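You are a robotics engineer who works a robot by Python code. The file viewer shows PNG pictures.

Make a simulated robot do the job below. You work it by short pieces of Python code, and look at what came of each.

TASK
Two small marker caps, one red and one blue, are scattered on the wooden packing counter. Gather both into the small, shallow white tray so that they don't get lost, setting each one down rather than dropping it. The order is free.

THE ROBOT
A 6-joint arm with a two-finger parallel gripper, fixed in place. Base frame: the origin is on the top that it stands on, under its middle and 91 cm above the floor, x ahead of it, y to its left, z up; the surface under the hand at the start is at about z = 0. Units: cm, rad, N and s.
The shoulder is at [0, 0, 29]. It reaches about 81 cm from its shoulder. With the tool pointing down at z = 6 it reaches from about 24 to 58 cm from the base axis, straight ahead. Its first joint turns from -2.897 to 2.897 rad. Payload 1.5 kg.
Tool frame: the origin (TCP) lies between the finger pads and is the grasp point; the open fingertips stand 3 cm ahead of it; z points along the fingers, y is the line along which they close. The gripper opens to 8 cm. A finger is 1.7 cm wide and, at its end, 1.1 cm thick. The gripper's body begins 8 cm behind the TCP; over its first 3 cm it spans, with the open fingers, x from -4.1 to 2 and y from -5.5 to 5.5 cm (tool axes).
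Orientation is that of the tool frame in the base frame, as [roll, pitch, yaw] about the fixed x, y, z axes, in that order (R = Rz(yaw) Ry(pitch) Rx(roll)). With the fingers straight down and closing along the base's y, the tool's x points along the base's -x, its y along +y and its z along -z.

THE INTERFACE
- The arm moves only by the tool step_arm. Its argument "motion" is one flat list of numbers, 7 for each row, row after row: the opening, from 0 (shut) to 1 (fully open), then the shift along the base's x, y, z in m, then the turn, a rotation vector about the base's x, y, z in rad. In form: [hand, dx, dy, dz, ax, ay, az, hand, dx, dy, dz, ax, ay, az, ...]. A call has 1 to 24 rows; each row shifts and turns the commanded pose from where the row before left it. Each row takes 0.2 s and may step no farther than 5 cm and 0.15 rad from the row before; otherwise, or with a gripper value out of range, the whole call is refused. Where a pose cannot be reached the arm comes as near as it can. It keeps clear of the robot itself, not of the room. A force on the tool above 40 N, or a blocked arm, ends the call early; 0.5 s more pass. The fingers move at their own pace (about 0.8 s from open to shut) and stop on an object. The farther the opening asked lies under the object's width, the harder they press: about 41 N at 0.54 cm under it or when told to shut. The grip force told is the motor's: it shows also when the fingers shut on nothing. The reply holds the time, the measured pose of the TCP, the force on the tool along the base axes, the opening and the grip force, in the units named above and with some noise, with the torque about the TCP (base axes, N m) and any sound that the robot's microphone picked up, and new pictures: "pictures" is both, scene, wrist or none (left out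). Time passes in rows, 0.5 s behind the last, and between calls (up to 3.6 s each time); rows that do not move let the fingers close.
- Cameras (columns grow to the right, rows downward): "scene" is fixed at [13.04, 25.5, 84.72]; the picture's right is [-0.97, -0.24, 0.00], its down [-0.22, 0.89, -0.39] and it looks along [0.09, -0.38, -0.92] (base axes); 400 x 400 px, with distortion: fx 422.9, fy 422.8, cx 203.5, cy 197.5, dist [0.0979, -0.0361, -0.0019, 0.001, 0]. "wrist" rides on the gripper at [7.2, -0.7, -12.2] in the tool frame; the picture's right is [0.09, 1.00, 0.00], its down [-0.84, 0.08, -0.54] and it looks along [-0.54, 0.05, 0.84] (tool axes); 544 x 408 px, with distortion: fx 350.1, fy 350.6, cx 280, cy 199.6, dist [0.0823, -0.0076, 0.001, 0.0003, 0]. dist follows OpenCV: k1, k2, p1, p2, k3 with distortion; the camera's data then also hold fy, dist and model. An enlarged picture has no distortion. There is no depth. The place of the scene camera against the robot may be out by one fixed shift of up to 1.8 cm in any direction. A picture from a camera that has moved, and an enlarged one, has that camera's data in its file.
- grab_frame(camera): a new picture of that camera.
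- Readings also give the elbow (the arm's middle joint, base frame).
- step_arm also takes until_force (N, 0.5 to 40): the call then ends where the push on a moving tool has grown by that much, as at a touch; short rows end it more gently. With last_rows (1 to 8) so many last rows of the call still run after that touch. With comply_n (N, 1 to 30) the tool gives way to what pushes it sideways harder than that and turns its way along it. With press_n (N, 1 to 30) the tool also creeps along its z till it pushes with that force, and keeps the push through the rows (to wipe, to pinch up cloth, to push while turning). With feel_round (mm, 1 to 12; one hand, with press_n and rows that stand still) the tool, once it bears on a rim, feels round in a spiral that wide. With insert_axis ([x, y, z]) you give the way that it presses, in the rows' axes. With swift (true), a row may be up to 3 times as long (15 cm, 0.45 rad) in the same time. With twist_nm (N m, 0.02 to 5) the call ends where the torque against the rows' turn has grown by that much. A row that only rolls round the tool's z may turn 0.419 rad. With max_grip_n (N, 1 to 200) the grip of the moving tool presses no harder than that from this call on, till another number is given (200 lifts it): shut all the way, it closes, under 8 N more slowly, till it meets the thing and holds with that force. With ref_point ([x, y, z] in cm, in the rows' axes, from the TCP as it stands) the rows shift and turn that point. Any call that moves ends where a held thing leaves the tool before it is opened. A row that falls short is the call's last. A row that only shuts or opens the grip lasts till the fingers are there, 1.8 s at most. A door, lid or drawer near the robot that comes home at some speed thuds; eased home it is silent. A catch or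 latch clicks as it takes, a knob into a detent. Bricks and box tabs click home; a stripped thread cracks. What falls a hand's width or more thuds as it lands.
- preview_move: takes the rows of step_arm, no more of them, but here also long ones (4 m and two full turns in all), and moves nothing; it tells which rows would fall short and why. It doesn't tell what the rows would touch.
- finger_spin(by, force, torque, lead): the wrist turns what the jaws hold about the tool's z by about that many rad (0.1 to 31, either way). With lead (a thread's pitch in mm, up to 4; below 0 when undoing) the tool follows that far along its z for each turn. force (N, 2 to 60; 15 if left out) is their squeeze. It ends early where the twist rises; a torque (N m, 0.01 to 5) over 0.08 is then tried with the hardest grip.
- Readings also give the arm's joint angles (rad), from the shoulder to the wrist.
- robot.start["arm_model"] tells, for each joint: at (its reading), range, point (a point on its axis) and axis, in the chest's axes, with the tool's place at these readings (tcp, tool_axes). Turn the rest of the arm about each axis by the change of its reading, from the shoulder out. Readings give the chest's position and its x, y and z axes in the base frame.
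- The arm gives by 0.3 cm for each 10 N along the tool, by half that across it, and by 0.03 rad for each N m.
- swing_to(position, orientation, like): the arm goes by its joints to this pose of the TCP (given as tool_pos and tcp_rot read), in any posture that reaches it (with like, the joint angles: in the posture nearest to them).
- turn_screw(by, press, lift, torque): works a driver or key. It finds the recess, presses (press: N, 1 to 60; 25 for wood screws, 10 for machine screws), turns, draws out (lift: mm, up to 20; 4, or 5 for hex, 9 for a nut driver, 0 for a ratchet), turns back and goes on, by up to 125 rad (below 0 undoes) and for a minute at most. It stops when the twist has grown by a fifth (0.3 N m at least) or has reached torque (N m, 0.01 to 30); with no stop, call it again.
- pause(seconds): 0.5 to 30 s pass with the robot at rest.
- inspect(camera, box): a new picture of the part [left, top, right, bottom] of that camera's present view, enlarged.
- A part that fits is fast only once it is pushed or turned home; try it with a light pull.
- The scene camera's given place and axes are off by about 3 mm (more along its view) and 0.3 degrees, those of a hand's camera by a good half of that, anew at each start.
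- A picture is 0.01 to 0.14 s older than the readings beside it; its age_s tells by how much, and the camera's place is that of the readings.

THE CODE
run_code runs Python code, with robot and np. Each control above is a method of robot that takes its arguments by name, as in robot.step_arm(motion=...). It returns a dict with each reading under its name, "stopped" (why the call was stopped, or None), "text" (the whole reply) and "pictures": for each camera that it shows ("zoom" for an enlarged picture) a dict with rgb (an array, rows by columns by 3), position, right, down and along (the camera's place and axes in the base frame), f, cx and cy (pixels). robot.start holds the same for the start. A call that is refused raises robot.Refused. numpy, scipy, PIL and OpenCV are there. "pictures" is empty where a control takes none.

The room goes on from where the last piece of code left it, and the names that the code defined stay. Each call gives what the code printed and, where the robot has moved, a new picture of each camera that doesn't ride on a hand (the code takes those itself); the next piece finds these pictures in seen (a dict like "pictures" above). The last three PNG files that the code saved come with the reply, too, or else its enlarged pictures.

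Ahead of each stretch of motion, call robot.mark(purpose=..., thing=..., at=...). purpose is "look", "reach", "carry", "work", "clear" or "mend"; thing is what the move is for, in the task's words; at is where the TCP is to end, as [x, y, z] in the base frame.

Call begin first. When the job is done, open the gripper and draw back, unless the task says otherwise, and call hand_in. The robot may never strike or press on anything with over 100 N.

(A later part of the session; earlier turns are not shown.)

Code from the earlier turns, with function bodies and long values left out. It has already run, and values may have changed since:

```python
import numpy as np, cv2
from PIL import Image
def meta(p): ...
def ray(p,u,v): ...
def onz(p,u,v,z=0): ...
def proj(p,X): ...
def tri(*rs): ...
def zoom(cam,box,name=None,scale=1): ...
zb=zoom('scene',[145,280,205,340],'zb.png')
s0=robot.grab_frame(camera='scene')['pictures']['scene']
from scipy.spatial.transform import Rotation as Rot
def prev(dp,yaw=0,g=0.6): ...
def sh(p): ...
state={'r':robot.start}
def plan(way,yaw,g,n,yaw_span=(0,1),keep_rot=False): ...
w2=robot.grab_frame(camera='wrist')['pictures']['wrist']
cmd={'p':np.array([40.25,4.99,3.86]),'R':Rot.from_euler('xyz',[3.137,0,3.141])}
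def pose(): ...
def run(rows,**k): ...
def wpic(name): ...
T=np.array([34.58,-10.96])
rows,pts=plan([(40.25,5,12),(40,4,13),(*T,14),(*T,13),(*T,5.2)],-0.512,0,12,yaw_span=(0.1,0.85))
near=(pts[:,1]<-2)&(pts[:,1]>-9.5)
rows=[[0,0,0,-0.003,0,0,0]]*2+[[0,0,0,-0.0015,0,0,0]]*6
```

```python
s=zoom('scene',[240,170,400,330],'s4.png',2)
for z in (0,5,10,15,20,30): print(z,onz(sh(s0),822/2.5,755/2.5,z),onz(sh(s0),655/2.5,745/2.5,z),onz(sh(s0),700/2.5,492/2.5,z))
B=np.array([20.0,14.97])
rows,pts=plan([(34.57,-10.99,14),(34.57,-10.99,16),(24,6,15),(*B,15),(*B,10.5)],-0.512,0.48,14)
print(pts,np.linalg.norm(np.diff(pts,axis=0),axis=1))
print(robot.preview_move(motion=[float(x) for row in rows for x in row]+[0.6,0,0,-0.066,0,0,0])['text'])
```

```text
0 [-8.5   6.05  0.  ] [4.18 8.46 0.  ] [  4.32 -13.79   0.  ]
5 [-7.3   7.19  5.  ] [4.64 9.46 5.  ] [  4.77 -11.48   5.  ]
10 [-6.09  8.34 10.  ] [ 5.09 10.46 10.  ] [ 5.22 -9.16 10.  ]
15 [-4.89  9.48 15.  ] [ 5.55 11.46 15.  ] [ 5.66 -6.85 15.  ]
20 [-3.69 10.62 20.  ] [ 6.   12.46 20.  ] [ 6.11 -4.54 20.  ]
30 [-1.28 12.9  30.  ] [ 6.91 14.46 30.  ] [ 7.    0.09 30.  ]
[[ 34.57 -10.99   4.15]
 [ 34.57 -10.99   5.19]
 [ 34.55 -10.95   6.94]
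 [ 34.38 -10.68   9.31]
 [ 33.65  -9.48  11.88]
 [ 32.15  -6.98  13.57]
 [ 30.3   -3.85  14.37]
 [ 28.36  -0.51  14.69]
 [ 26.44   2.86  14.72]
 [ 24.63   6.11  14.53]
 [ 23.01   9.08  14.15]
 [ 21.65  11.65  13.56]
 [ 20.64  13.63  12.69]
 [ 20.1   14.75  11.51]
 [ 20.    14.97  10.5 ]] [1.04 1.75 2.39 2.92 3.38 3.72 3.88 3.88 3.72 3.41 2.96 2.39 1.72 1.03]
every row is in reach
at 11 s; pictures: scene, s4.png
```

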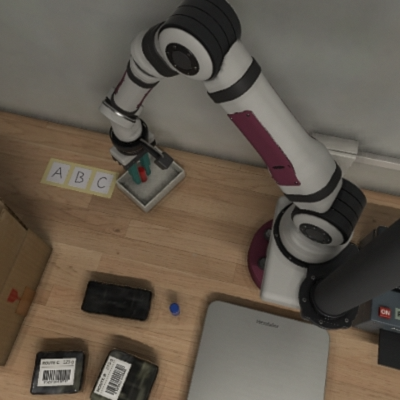

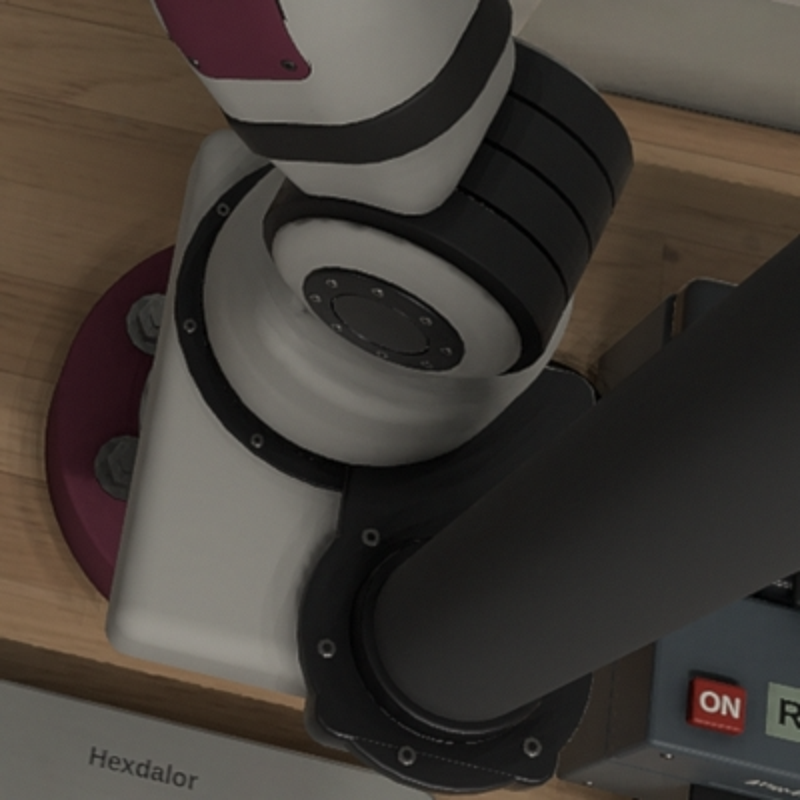

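```python
robot.mark(purpose='clear',thing='red marker cap',at=[34.57,-10.99,10])
rows,pts=plan([(34.57,-10.99,10)],-0.512,0.48,4,keep_rot=True)
r=run([[0.48,0,0,0,0,0,0]]+rows)
assert not r['stopped'] and r['finger_gap']>3.4
robot.mark(purpose='reach',thing='blue marker cap',at=[*B,3.9])
rows,pts=plan([(33,-8,13.5),(21,13,14),(*B,10.5)],-0.512,0.6,11)
r=run(rows)
w5=wpic('w5.png')
u=proj(w5,[*B,2.2]);print(u)
z5=zoom('wrist',[int(u[0]-80),int(u[1]-60),int(u[0]+80),int(u[1]+60)],'z5.png',2)
s=zoom('scene',[105,133,195,223],'s5.png',2)
```

```text
clock: 13.3
tool_pos: [34.63, -10.87, 10.03]
tcp_rot: [-3.14, -0.004, 2.631]
contact_force: [-0.2, -0.4, -0.5]
wrist_torque: [0.01, 0.05, 0.02]
finger_gap: 3.87
grip_force: 0.1
joint angles: [0.304, 0.522, 0.0, 1.998, -0.188, 0.726, 0.019]
elbow: [16.73, -5.41, 53.43]
joints allow a turn about the tool's z of: [2.967, -2.967]
chest position: [0.03, 0.09, 29.04]
chest axes: [[1.0, 0.0, 0.0], [0.0, 1.0, 0.0], [0.0, 0.0, 1.0]]
cmd [ 34.57 -10.99  10.  ] stopped None
clock: 16.0
tool_pos: [20.17, 15.13, 10.53]
tcp_rot: [-3.138, -0.002, 2.632]
contact_force: [-0.4, -0.2, 0.4]
wrist_torque: [0.02, -0.02, 0.03]
finger_gap: 4.79
grip_force: 0.0
joint angles: [-0.644, 0.265, 0.0, 2.442, -0.129, 0.51, 1.025]
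elbow: [8.32, 6.5, 57.09]
joints allow a turn about the tool's z of: [1.92, -4.014]
chest position: [0.03, 0.09, 29.04]
chest axes: [[1.0, 0.0, 0.0], [0.0, 1.0, 0.0], [0.0, 0.0, 1.0]]
cmd [20.   14.97 10.5 ] stopped None
[276.26 115.3 ]
at 16 s; pictures: scene, w5.png, z5.png, s5.png
```

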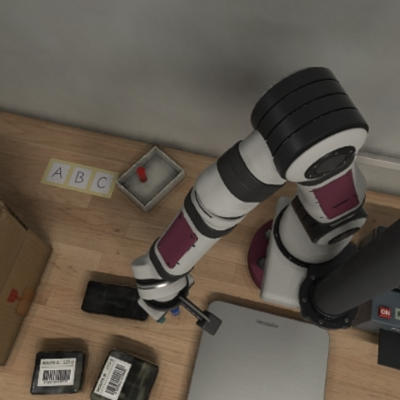

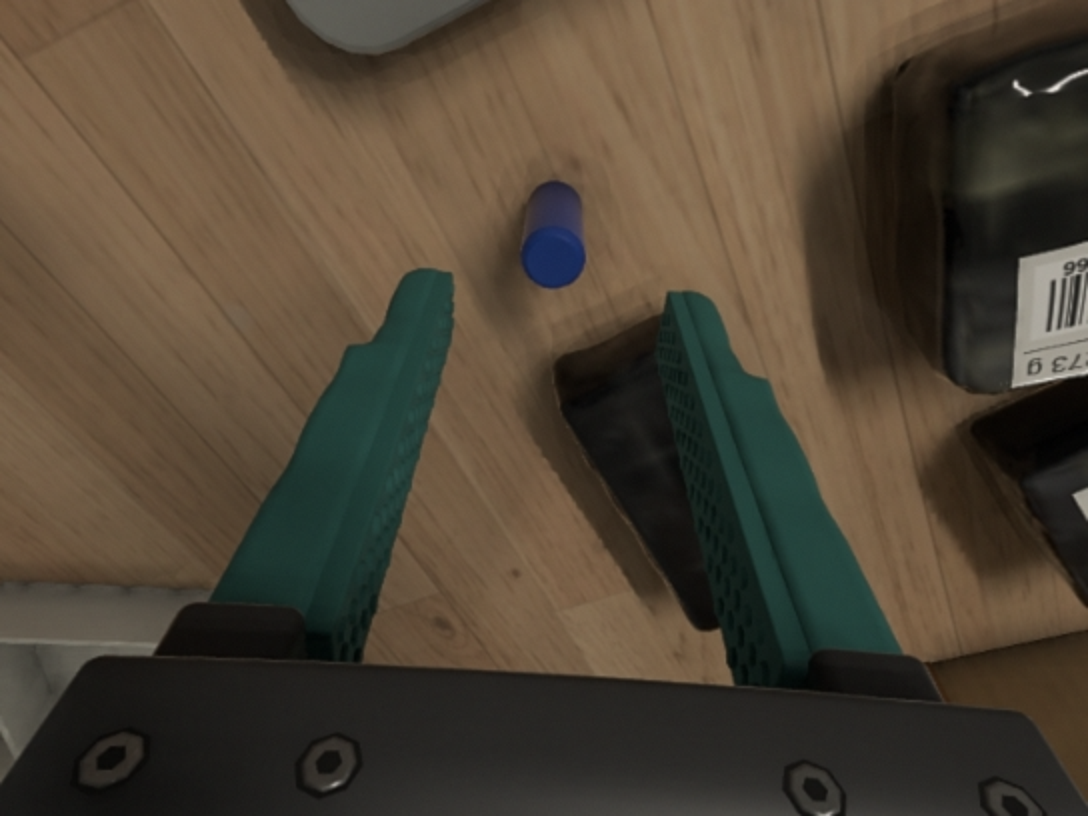

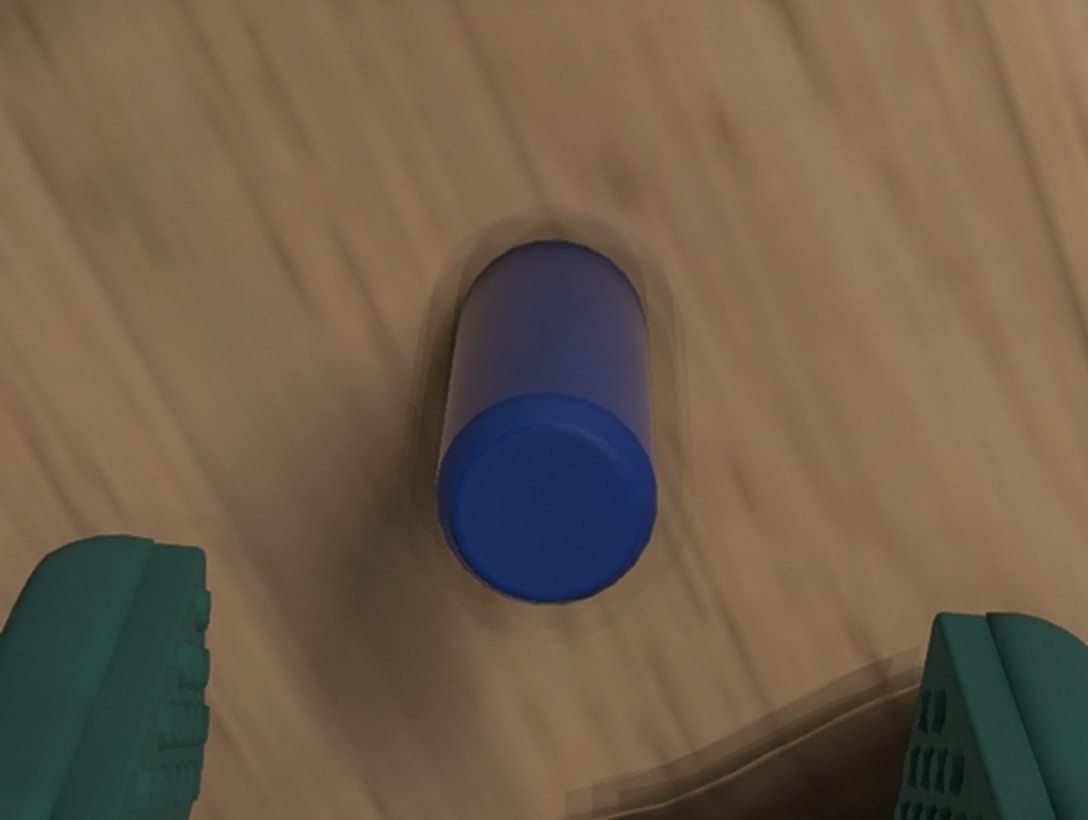

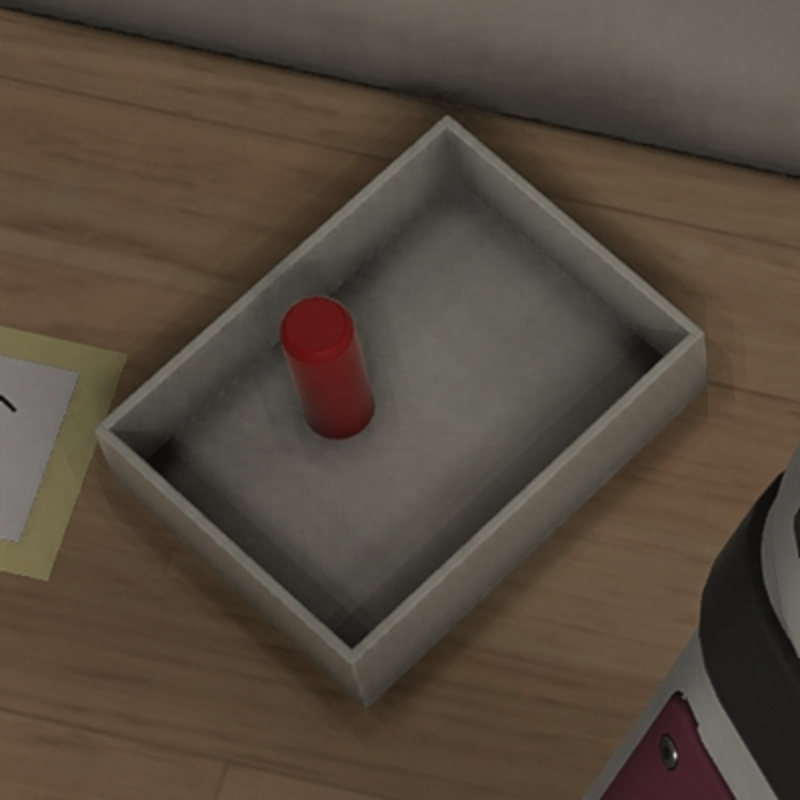

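```python
print(onz(z5,273.5,255,4.41),onz(z5,276.5,120,0.1))
print(tri(ray(z5,273.5,255),ray(sh(zb),195,187)))
print('parcel',onz(w5,278,179,0),onz(w5,329,158,0),onz(w5,329,158,2))
print('parcel B',onz(w5,449,35,0),onz(w5,480,190,5))
print('red now',onz(sh(s),158.5,162,4.72))
```

```text
[20.09 14.98  4.41] [19.22 15.37  0.1 ]
(array([19.96, 15.02,  4.76]), [np.float64(0.013589628937707389), np.float64(0.01358962893770339)])
parcel [25.16 12.76  0.  ] [25.06 16.79  0.  ] [24.04 16.91  2.  ]
parcel B [20.48 25.62  0.  ] [27.95 24.26  5.  ]
red now [ 34.34 -10.87   4.72]
at 16 s; pictures: none, as the robot has not moved
```

```python
B=np.array([20.06,14.96])
rows,pts=plan([(*B,8),(*B,3.9)],-0.512,0.6,5,keep_rot=True)
rows+=[[0,0,0,0,0,0,0]]
r=run(rows,max_grip_n=15)
w6=wpic('w6.png')
```

```text
clock: 20.1
tool_pos: [20.07, 15.02, 3.87]
tcp_rot: [-3.14, -0.003, 2.632]
contact_force: [-0.7, 0.6, 0.1]
wrist_torque: [0.02, 0.02, 0.0]
finger_gap: 1.79
grip_force: 11.9
joint angles: [-0.637, 0.524, 0.0, 2.456, -0.03, 0.192, 1.08]
elbow: [14.01, 10.2, 53.47]
joints allow a turn about the tool's z of: [1.92, -4.189]
chest position: [0.03, 0.09, 29.04]
chest axes: [[1.0, 0.0, 0.0], [0.0, 1.0, 0.0], [0.0, 0.0, 1.0]]
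cmd [20.06 14.96  3.9 ] stopped None
at 20 s; pictures: scene, w6.png
```

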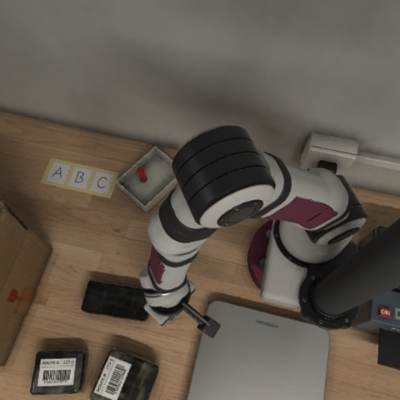

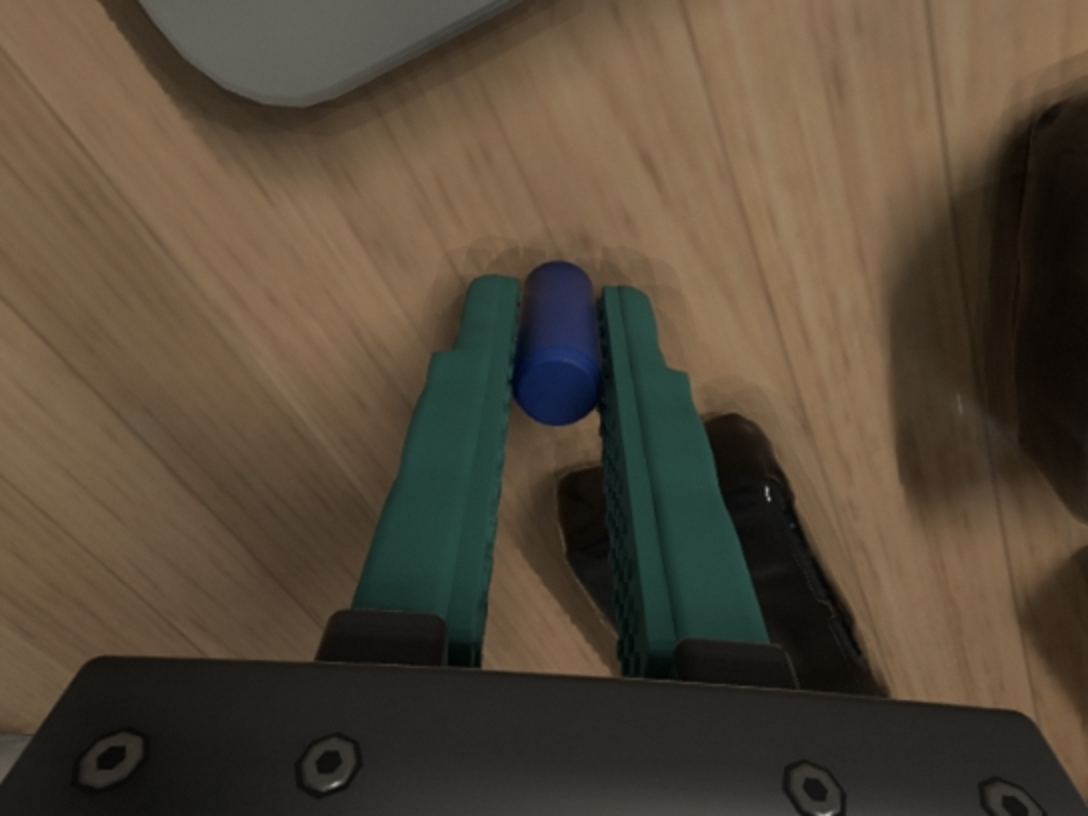

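```python
T2=np.array([30.98,-9.72])
rows,pts=plan([(*B,12),(20.5,14,14),(*T2,14),(*T2,14),(*T2,13),(*T2,5.2)],-0.512,0,15,keep_rot=True)
d=np.linalg.norm(pts[:,:2]-T2,axis=1)
print(np.c_[pts,d])
assert pts[(d>0.5)&(d<24),2].min()>9
print(robot.preview_move(motion=[float(x) for row in rows for x in row])['text'])
robot.mark(purpose='carry',thing='blue marker cap',at=[*T2,4.18])
r=run(rows)
w7=wpic('w7.png')
s=zoom('scene',[105,133,195,223],'s7.png',2)
```

```text
[[20.06 14.96  3.9  26.99]
 [20.06 14.95  4.86 26.98]
 [20.11 14.84  6.43 26.85]
 [20.38 14.23  8.47 26.19]
 [21.12 12.56 10.37 24.36]
 [22.25 10.01 11.67 21.57]
 [23.59  7.   12.51 18.28]
 [25.03  3.74 13.04 14.72]
 [26.51  0.4  13.35 11.07]
 [27.96 -2.89 13.43  7.47]
 [29.33 -5.99 13.21  4.07]
 [30.5  -8.64 12.24  1.18]
 [30.94 -9.63  9.89  0.1 ]
 [30.98 -9.72  7.74  0.01]
 [30.98 -9.72  6.16  0.  ]
 [30.98 -9.72  5.2   0.  ]]
every row is in reach
clock: 23.6
tool_pos: [30.93, -9.54, 5.29]
tcp_rot: [-3.14, -0.003, 2.632]
contact_force: [-1.0, 0.5, 0.3]
wrist_torque: [0.0, 0.0, -0.01]
finger_gap: 1.78
grip_force: 12.5
joint angles: [0.3, 0.581, 0.0, 2.169, -0.117, 0.457, 0.094]
elbow: [17.8, -5.55, 52.4]
joints allow a turn about the tool's z of: [2.793, -3.142]
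chest position: [0.03, 0.09, 29.04]
chest axes: [[1.0, 0.0, 0.0], [0.0, 1.0, 0.0], [0.0, 0.0, 1.0]]
cmd [30.98 -9.72  5.2 ] stopped None
at 24 s; pictures: scene, w7.png, s7.png
```

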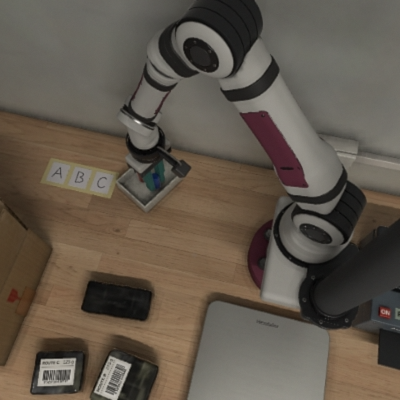

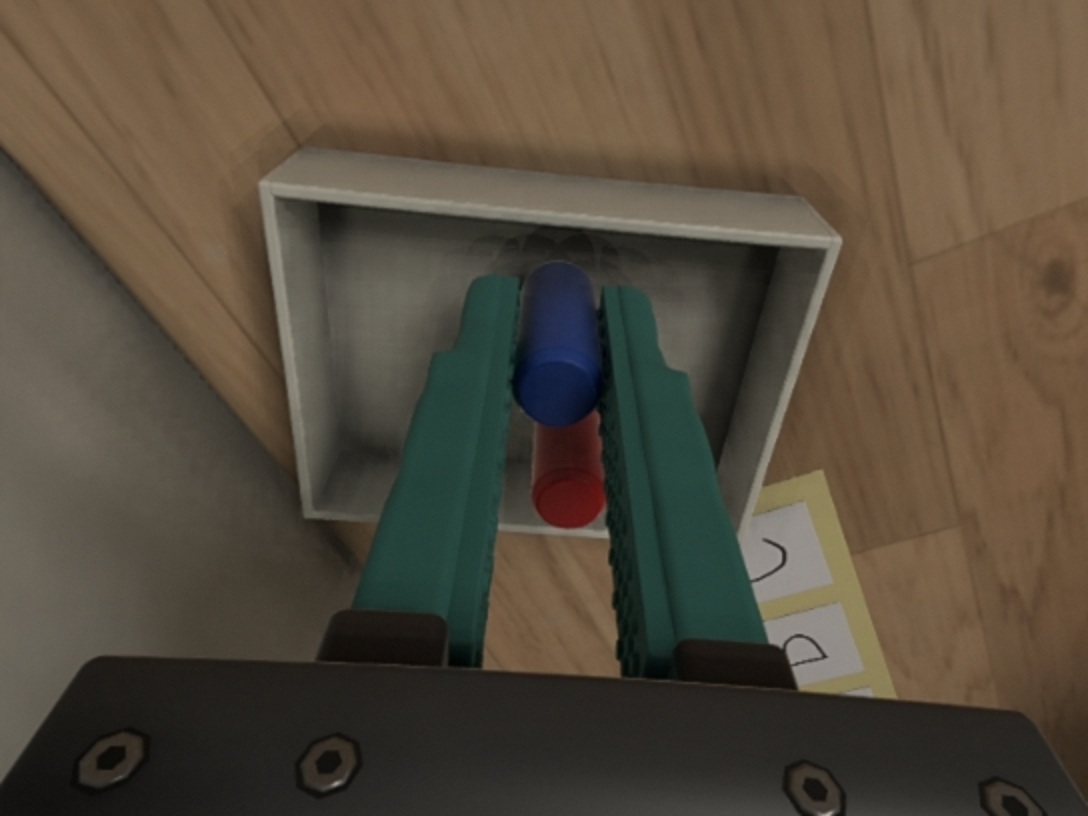

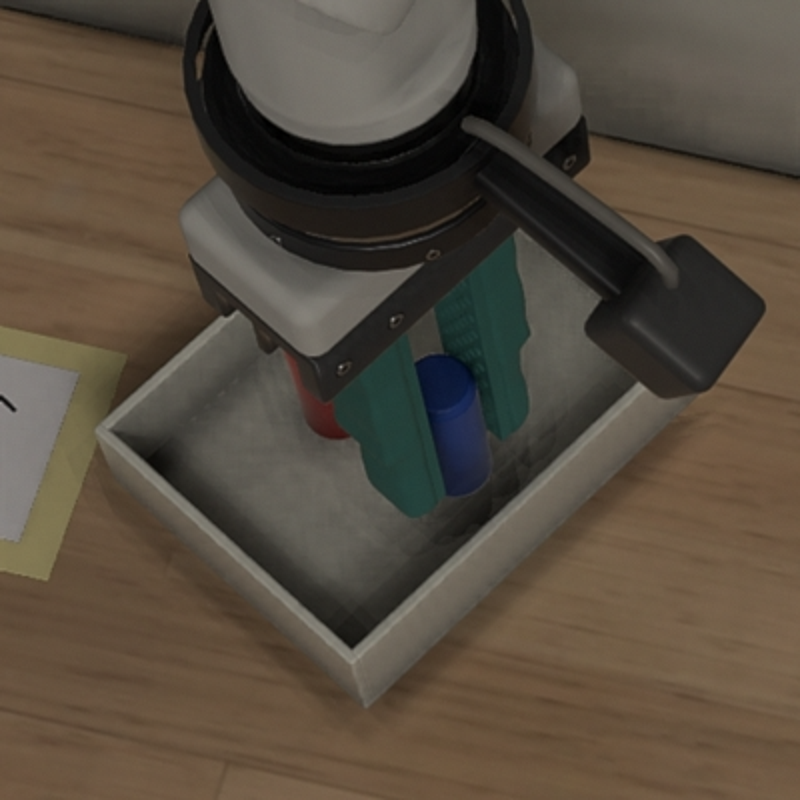

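```python
rows=[[0,0,0,-0.003,0,0,0]]*2+[[0,0,0,-0.0015,0,0,0]]*6
r=run(rows,until_force=2.5)
w8=wpic('w8.png')
```

```text
clock: 25.4
tool_pos: [30.96, -9.62, 4.16]
tcp_rot: [-3.14, -0.002, 2.632]
contact_force: [0.0, 0.3, 0.6]
wrist_torque: [0.0, 0.02, 0.03]
finger_gap: 1.78
grip_force: 12.1
joint angles: [0.302, 0.616, 0.0, 2.162, -0.108, 0.424, 0.101]
elbow: [18.77, -5.91, 51.69]
joints allow a turn about the tool's z of: [2.793, -3.142]
chest position: [0.03, 0.09, 29.04]
chest axes: [[1.0, 0.0, 0.0], [0.0, 1.0, 0.0], [0.0, 0.0, 1.0]]
stopped in row 7: the force on the tool changed by as much as was asked; the commanded pose now lies on the row's line, as far along as the tool got
cmd [30.96 -9.62  4.16] stopped stopped in row 7: the force on the tool changed by as much as was asked; the commanded pose now lies on the row's line, as far along as the tool got
at 25 s; pictures: scene, w8.png
```

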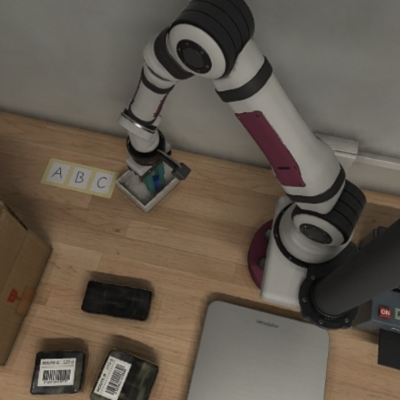

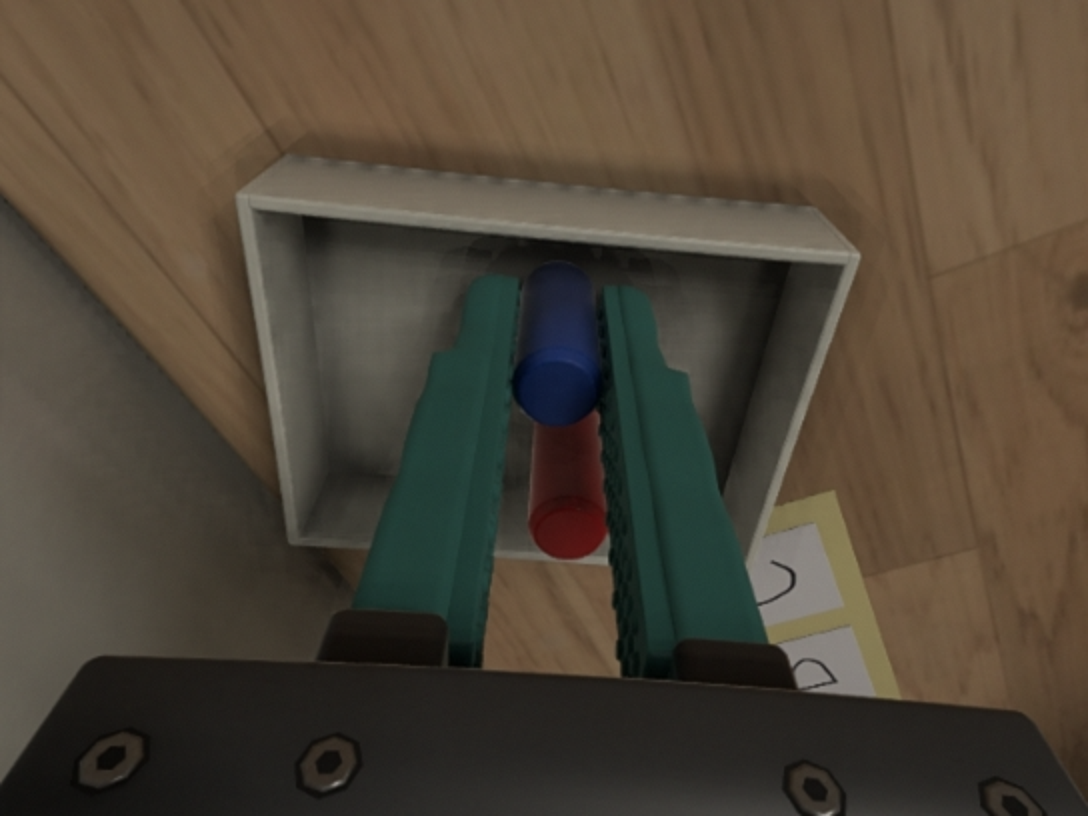

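```python
E=[30.96,-9.62,22]
robot.mark(purpose='clear',thing='blue marker cap',at=E)
rows,pts=plan([E],-0.512,[0.48]*5+[1.0]*3,8,keep_rot=True)
print(pts[:,2])
r=run([[0.48,0,0,0,0,0,0]]+rows)
w9=wpic('w9.png')
s=zoom('scene',[105,133,195,223],'s9.png',2)
```

```text
[ 4.16  5.23  7.23  9.96 13.08 16.2  18.93 20.93 22.  ]
clock: 27.9
tool_pos: [31.02, -9.73, 21.82]
tcp_rot: [3.14, -0.001, 2.631]
contact_force: [0.3, 0.0, -0.3]
wrist_torque: [-0.01, -0.02, 0.04]
finger_gap: 8.0
grip_force: 0.0
joint angles: [0.305, 0.162, 0.0, 2.021, -0.302, 1.124, -0.103]
elbow: [7.68, -2.45, 57.93]
joints allow a turn about the tool's z of: [2.967, -2.793]
chest position: [0.03, 0.09, 29.04]
chest axes: [[1.0, 0.0, 0.0], [0.0, 1.0, 0.0], [0.0, 0.0, 1.0]]
cmd [30.96 -9.62 22.  ] stopped None
at 28 s; pictures: scene, w9.png, s9.png
```

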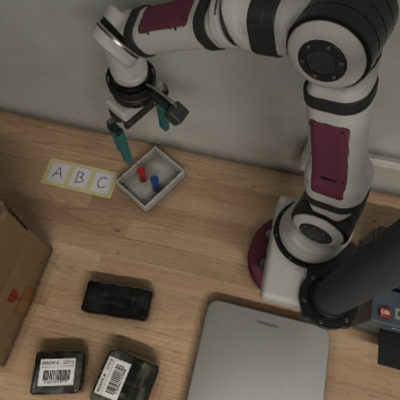

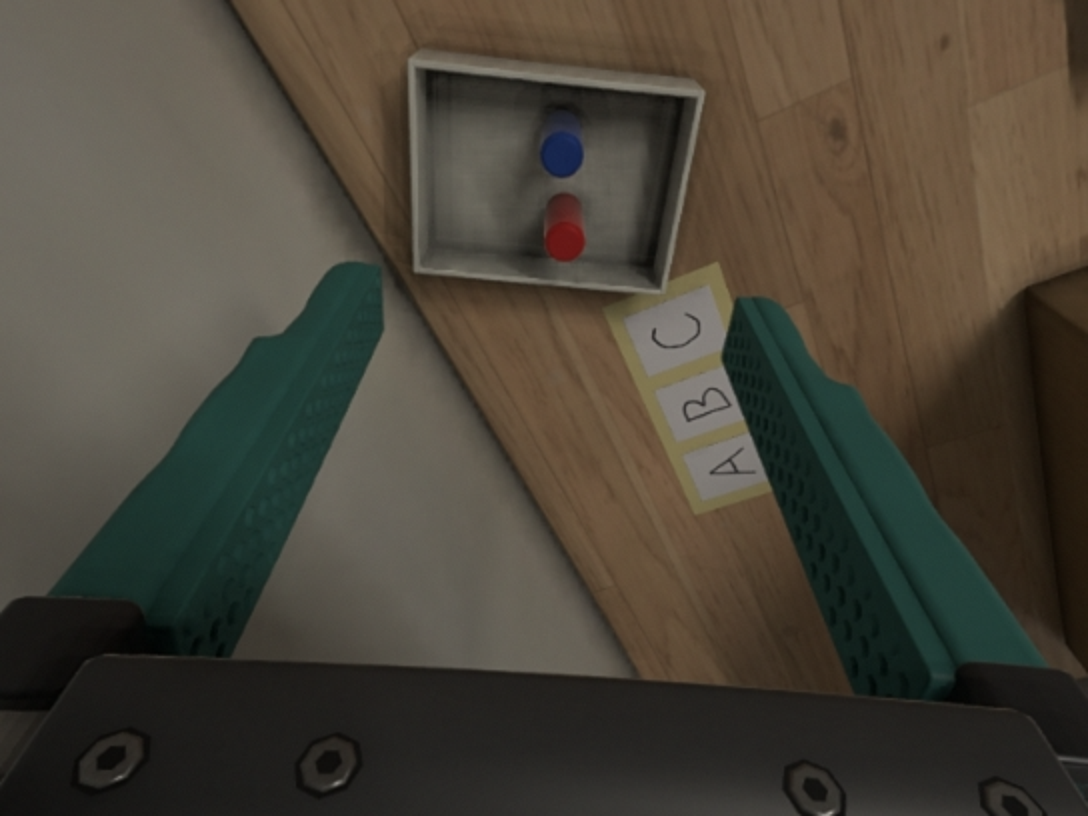

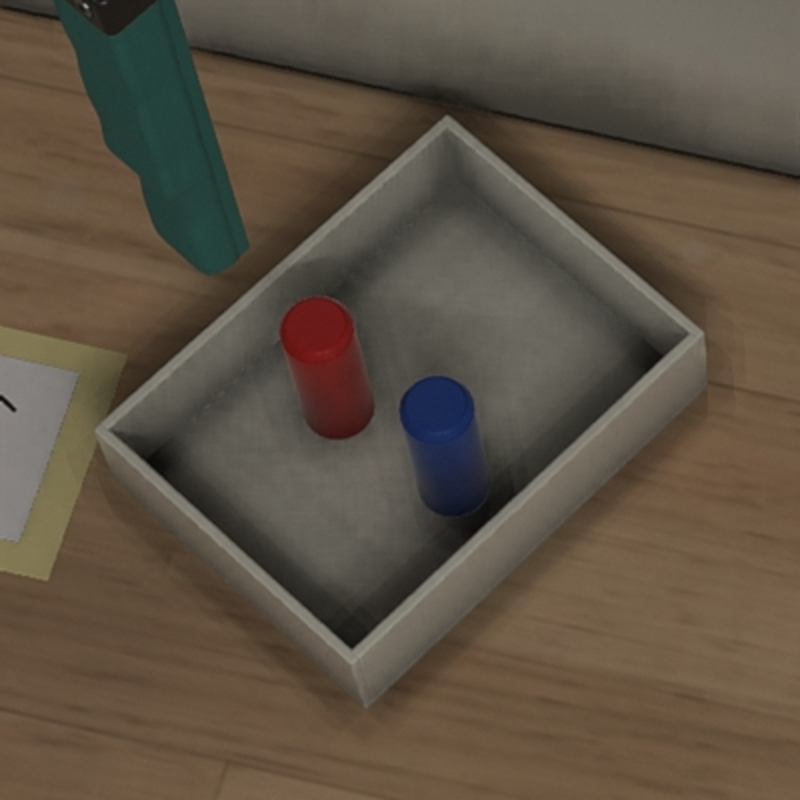

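Request:
hand_in()

```text
Handed in.
```

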